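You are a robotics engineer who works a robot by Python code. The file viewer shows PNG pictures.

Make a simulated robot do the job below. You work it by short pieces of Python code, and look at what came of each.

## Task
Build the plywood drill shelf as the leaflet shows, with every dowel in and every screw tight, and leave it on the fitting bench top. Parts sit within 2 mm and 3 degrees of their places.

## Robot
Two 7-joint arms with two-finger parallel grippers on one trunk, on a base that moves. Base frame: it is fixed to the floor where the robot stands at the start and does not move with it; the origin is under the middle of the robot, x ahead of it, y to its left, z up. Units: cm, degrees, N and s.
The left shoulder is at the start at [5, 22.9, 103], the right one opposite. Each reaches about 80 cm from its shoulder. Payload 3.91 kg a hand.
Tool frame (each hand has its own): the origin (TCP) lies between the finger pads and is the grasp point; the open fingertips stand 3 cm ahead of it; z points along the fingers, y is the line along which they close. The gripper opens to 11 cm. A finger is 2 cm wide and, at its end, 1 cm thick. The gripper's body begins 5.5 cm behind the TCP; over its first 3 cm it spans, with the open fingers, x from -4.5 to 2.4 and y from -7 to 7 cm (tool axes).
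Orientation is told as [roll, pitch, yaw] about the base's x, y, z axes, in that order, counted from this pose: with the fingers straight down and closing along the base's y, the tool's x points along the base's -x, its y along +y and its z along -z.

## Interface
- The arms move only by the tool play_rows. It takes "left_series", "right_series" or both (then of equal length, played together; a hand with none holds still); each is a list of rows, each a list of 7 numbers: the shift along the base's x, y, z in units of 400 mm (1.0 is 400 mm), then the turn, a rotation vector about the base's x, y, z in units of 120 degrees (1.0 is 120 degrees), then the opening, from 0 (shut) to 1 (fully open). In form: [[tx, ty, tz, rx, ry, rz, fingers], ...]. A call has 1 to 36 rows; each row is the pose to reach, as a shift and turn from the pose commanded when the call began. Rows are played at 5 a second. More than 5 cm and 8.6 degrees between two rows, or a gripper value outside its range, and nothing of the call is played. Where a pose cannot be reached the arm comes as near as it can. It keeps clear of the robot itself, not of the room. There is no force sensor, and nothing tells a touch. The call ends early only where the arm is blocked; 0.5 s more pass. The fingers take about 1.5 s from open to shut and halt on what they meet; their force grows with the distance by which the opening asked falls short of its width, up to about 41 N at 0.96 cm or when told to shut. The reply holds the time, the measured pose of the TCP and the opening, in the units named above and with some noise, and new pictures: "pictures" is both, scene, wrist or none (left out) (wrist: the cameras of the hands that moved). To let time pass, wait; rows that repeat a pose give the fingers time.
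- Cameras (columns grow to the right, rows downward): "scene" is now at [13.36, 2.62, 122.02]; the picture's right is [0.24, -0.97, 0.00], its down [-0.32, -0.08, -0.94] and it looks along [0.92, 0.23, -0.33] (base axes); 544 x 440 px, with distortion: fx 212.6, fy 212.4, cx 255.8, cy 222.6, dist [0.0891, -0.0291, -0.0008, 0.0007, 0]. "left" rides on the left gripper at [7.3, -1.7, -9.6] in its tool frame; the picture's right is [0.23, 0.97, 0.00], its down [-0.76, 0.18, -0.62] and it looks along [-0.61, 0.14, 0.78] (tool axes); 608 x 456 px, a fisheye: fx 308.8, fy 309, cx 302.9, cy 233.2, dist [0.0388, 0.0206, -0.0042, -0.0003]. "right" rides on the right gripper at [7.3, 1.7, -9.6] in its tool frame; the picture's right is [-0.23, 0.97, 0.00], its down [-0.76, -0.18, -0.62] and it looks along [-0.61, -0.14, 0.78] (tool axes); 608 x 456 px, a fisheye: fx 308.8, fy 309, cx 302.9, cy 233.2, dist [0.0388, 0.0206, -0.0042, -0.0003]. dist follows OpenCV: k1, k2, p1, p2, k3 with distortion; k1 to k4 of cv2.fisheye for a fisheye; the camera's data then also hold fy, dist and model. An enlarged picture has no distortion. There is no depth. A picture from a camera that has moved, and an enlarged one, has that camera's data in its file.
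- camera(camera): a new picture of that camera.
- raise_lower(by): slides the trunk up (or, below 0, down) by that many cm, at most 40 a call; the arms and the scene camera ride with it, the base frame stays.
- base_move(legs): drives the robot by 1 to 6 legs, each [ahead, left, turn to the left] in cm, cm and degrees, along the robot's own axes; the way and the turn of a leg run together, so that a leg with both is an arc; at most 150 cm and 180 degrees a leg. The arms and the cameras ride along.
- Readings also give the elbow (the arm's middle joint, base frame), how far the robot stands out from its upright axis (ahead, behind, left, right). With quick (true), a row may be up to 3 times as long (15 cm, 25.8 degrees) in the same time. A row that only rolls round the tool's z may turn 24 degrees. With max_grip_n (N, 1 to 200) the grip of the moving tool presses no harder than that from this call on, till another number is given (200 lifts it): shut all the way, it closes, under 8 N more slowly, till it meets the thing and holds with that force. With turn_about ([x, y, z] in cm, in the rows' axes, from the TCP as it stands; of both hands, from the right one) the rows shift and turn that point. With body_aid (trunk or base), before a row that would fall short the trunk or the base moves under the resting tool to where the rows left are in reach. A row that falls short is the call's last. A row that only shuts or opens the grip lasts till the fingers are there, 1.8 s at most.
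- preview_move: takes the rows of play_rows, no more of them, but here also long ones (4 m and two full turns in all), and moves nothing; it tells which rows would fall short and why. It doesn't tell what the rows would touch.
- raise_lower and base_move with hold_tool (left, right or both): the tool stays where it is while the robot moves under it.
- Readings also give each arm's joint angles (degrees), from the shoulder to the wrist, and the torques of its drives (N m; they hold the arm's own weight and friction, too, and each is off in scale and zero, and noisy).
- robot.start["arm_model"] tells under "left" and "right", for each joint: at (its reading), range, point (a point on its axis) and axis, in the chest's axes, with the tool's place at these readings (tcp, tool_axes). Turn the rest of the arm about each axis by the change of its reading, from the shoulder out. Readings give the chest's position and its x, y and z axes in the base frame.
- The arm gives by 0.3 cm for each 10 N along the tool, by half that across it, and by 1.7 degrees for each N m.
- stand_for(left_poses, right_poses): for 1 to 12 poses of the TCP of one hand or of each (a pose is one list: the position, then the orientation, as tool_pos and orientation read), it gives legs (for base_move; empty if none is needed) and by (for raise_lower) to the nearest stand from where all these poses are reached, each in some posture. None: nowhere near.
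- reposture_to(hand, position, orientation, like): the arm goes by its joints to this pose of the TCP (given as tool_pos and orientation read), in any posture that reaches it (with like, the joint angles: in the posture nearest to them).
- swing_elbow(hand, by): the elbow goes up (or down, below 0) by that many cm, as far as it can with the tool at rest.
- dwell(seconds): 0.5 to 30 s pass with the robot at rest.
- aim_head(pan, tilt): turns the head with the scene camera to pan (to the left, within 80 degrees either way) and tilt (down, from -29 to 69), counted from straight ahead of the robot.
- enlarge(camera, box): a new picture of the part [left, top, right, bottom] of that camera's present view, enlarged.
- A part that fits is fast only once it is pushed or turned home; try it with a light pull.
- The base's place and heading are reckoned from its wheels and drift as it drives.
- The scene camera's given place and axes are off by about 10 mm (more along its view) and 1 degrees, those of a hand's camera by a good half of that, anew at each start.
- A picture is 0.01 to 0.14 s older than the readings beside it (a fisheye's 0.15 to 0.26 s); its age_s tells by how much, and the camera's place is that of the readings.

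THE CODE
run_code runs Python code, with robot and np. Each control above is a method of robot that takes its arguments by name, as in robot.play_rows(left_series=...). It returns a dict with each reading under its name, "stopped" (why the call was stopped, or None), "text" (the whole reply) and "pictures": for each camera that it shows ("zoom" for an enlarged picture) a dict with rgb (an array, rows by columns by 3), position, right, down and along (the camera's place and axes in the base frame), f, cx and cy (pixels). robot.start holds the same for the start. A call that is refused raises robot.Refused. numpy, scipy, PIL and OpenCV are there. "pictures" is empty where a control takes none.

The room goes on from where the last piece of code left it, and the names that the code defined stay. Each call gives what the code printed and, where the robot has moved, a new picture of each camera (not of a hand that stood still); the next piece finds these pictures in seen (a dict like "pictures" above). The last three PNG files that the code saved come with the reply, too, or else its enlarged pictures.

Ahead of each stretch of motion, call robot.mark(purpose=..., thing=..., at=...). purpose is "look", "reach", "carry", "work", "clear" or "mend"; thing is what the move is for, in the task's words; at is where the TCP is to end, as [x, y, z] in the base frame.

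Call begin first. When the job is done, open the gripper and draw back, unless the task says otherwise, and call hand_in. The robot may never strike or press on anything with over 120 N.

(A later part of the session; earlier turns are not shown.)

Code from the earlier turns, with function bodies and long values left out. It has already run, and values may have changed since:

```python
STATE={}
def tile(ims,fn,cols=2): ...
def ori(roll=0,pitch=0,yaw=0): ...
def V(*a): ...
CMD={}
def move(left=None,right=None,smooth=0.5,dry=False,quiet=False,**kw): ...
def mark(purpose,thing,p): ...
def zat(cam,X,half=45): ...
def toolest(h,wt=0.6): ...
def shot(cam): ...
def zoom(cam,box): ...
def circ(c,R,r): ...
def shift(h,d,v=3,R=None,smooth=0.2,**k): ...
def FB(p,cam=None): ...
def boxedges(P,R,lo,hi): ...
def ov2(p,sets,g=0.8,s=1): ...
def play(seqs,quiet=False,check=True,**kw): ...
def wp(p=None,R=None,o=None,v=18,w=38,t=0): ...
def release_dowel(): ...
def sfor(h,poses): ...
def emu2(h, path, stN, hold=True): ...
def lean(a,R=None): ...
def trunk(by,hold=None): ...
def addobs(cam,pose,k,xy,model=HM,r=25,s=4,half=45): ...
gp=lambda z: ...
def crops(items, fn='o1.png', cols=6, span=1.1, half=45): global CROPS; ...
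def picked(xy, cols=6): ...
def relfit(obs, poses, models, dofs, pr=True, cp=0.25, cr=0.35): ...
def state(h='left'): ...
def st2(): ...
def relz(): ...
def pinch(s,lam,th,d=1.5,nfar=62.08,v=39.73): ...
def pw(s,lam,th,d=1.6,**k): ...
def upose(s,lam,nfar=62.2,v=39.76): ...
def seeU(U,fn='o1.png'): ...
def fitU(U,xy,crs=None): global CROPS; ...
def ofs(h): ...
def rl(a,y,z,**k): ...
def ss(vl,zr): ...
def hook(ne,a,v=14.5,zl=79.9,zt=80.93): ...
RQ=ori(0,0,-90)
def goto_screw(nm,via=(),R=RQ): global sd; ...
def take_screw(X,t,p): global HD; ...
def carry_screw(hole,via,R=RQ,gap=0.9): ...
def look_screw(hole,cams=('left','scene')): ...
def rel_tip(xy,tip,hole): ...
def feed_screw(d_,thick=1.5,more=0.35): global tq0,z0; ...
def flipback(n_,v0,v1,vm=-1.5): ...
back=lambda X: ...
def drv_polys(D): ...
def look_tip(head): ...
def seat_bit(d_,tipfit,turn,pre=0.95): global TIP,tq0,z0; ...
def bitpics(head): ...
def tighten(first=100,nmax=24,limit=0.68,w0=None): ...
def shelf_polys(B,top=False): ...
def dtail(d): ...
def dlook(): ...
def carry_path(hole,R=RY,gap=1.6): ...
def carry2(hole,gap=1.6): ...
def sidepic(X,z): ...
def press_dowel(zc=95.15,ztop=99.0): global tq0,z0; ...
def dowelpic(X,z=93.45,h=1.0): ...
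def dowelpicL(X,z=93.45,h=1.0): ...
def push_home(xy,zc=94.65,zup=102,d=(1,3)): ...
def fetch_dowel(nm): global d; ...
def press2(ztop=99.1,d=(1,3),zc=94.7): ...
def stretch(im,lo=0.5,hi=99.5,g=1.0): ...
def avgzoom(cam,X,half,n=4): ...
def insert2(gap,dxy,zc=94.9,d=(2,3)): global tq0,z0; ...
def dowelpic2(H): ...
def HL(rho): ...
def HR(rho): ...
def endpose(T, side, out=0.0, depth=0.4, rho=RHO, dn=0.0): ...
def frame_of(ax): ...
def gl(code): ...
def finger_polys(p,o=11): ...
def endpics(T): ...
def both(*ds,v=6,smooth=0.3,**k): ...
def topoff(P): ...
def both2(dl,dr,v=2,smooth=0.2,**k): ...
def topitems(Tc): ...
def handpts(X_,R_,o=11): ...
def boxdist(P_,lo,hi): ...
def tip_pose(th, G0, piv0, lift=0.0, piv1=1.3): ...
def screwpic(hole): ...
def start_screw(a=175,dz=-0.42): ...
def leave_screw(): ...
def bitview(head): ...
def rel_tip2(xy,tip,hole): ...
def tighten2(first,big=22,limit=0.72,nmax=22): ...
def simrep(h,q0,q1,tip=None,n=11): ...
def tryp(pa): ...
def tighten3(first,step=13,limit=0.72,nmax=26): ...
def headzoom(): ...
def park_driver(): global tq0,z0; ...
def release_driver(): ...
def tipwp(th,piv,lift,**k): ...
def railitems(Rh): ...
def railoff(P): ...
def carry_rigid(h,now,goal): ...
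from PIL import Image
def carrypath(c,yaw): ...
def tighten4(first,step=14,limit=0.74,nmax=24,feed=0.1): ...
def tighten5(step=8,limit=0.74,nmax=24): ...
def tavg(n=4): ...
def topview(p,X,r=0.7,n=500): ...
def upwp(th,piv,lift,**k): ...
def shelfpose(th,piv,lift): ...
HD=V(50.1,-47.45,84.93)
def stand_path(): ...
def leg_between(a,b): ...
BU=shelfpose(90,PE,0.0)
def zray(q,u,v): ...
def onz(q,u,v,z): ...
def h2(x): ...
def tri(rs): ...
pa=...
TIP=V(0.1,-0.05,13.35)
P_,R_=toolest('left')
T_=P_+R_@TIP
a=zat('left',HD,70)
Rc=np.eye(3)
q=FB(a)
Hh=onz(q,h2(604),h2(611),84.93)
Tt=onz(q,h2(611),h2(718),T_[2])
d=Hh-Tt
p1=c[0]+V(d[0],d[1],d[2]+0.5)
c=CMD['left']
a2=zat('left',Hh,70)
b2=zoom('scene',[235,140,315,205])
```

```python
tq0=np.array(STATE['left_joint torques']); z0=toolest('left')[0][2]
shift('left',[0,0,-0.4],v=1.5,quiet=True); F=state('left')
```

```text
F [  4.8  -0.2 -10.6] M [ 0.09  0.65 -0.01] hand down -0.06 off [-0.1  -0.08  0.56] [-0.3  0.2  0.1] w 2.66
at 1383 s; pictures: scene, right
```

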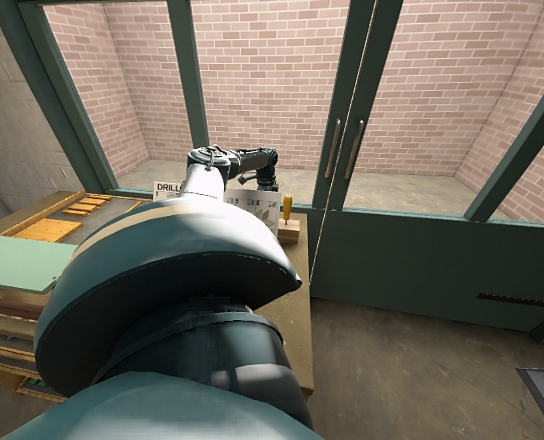

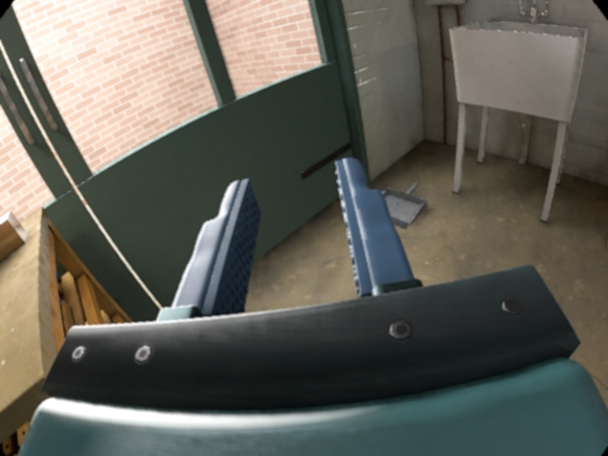

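```python
c=CMD['left']; x,y=c[0][:2]
out=[wp(V(x,y,96),v=8),wp(V(x,y,103),v=16),wp(V(48.5,-48,110.5),v=18),wp(V(42,-52,112.5),ori(0,0,-105),v=20),wp(V(16,-66,111),ori(0,0,-160),o=8,v=22)]
print(tryp(out))
mark('clear','red screwdriver',V(16,-66,111))
play({'left':[[c[0]+V(0,0,0.55),c[1],0],[c[0]+V(0,0,0.6),c[1],2.4],[c[0]+V(0,0,0.6),c[1],3.2],[c[0]+V(0,0,0.7),c[1],4.4],[c[0]+V(0,0,0.8),c[1],5.5],[c[0]+V(0,0,0.9),c[1],5.5]]},quiet=True,check=False)
print(STATE['left_width'])
pm=shot('left')
if STATE['left_width']>4:
    move(left=out[:2],quiet=True); pm=shot('left'); 
Image.fromarray(pm['rgb']).resize((1216,912)).save('a1.png')
```

```text
(19, 'every row is in reach')
5.49
at 1387 s; pictures: scene, right, left, a1.png
```

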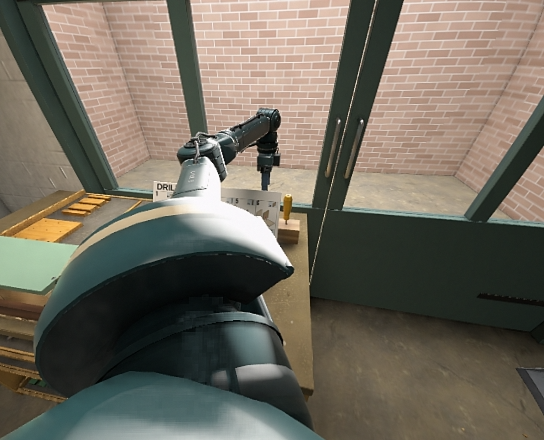

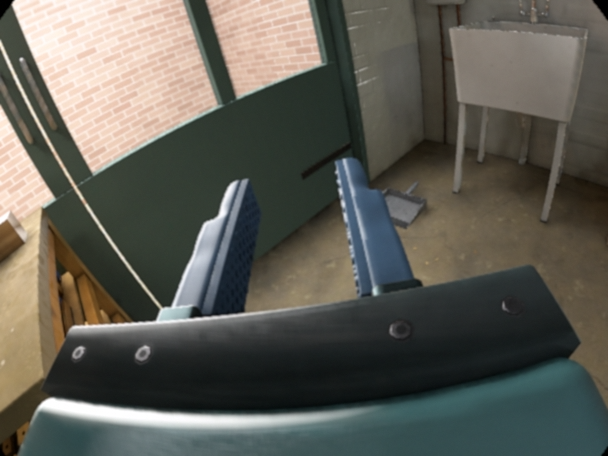

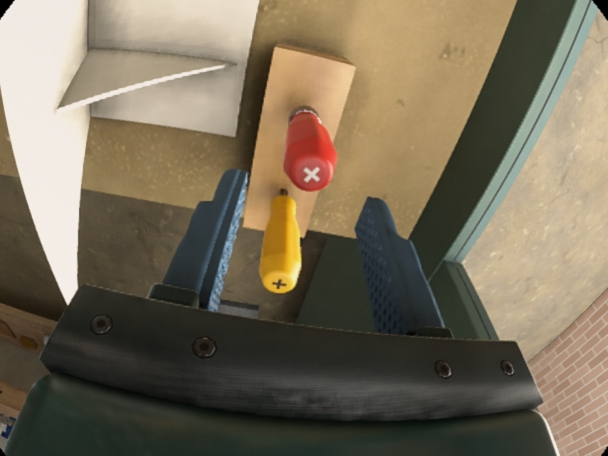

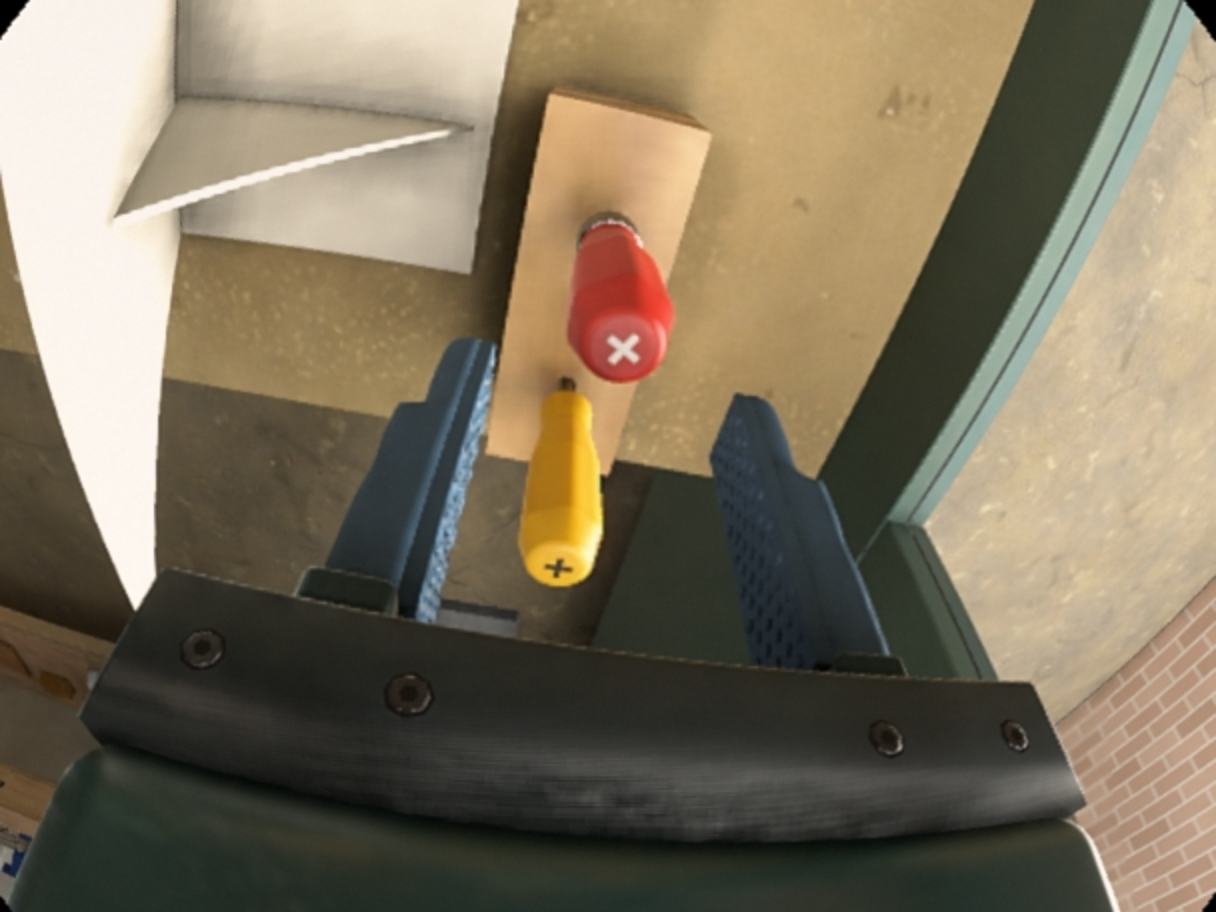

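```python
move(left=out[2:])
zB=zoom('scene',[0,170,190,324]); ov2(zB,[(shelf_polys(BU),'cyan')],s=2).save('a1.png')
zA=zoom('scene',[140,150,330,304]); Image.fromarray(zA['rgb']).resize((1088,884),Image.BICUBIC).save('a2.png')
```

```text
left cmd [ 16. -66. 111.] [   0.    0. -160.] | off [ 0.11  0.03 -0.25] [ 0.11  0.03 -0.09] [ 0.26  0.25 -0.04] [ 0.09  0.35 -0.07] | w 8.0 
   q [96.8, 82.0, -73.4, 123.9, 104.6, -108.7, -54.3] tq [6.78, -1.31, 4.7, -0.76, 0.07, 0.11, 0.02] elbow [ 22. -38. 120.]
at 1390 s; pictures: scene, left, a1.png, a2.png
```

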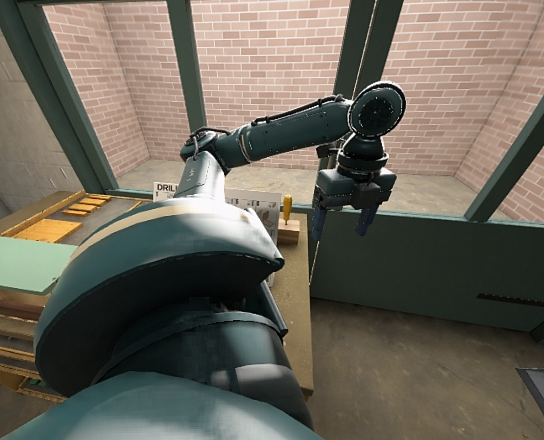

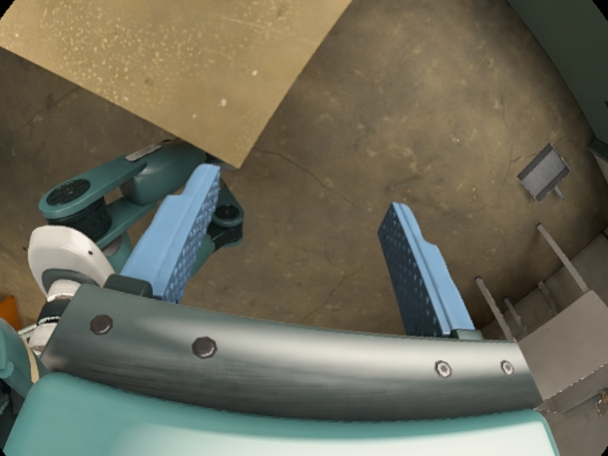

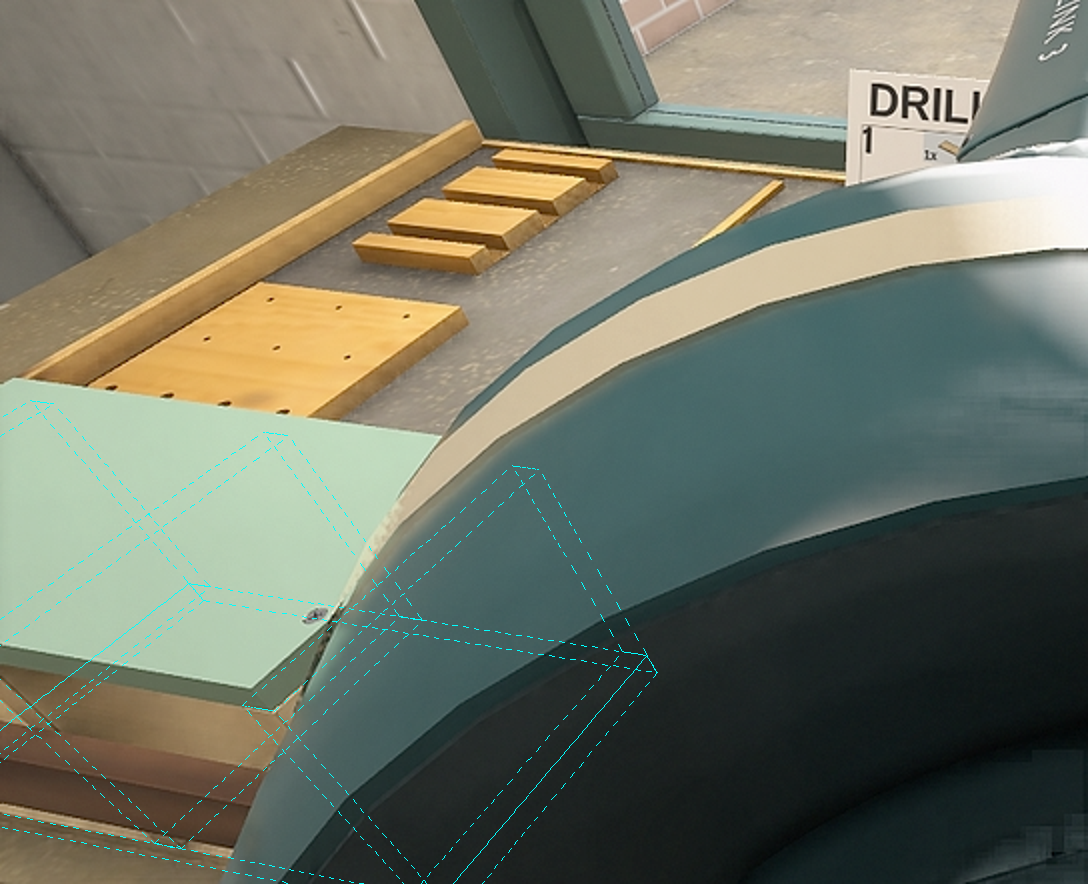

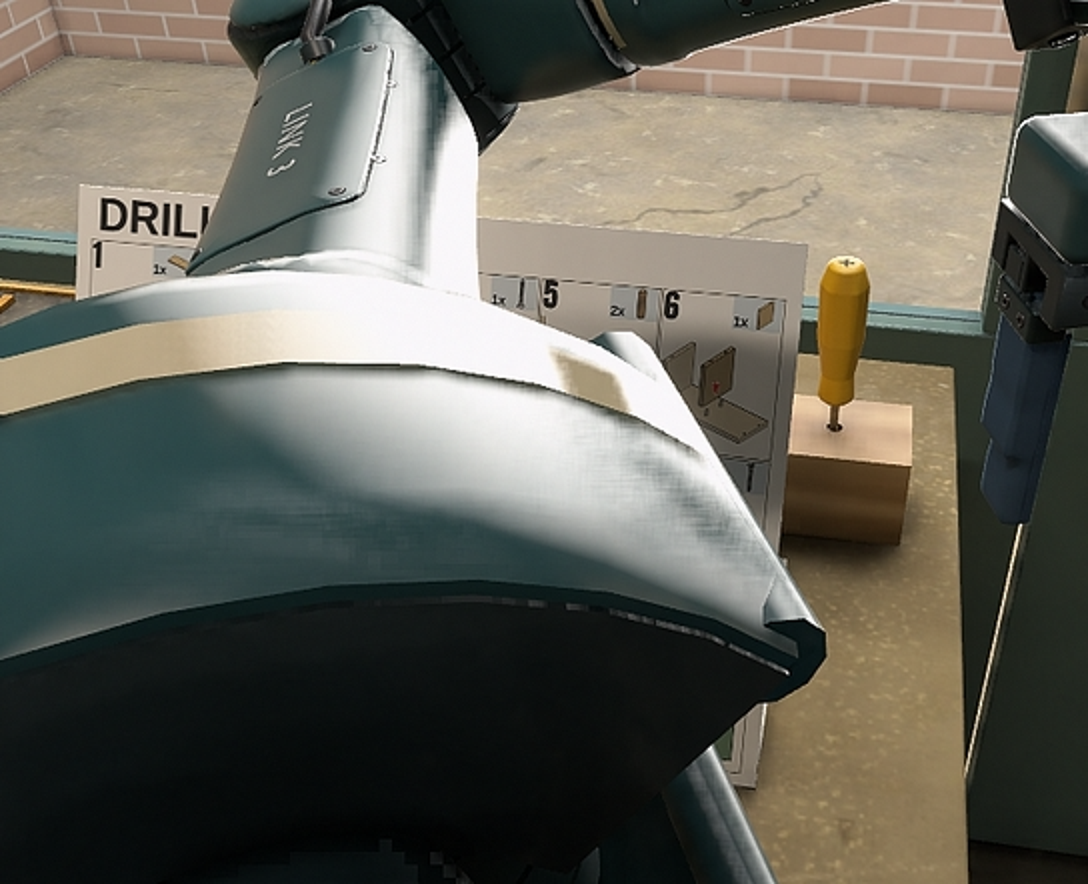

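Request:
hand_in()

```text
Handed in.
```

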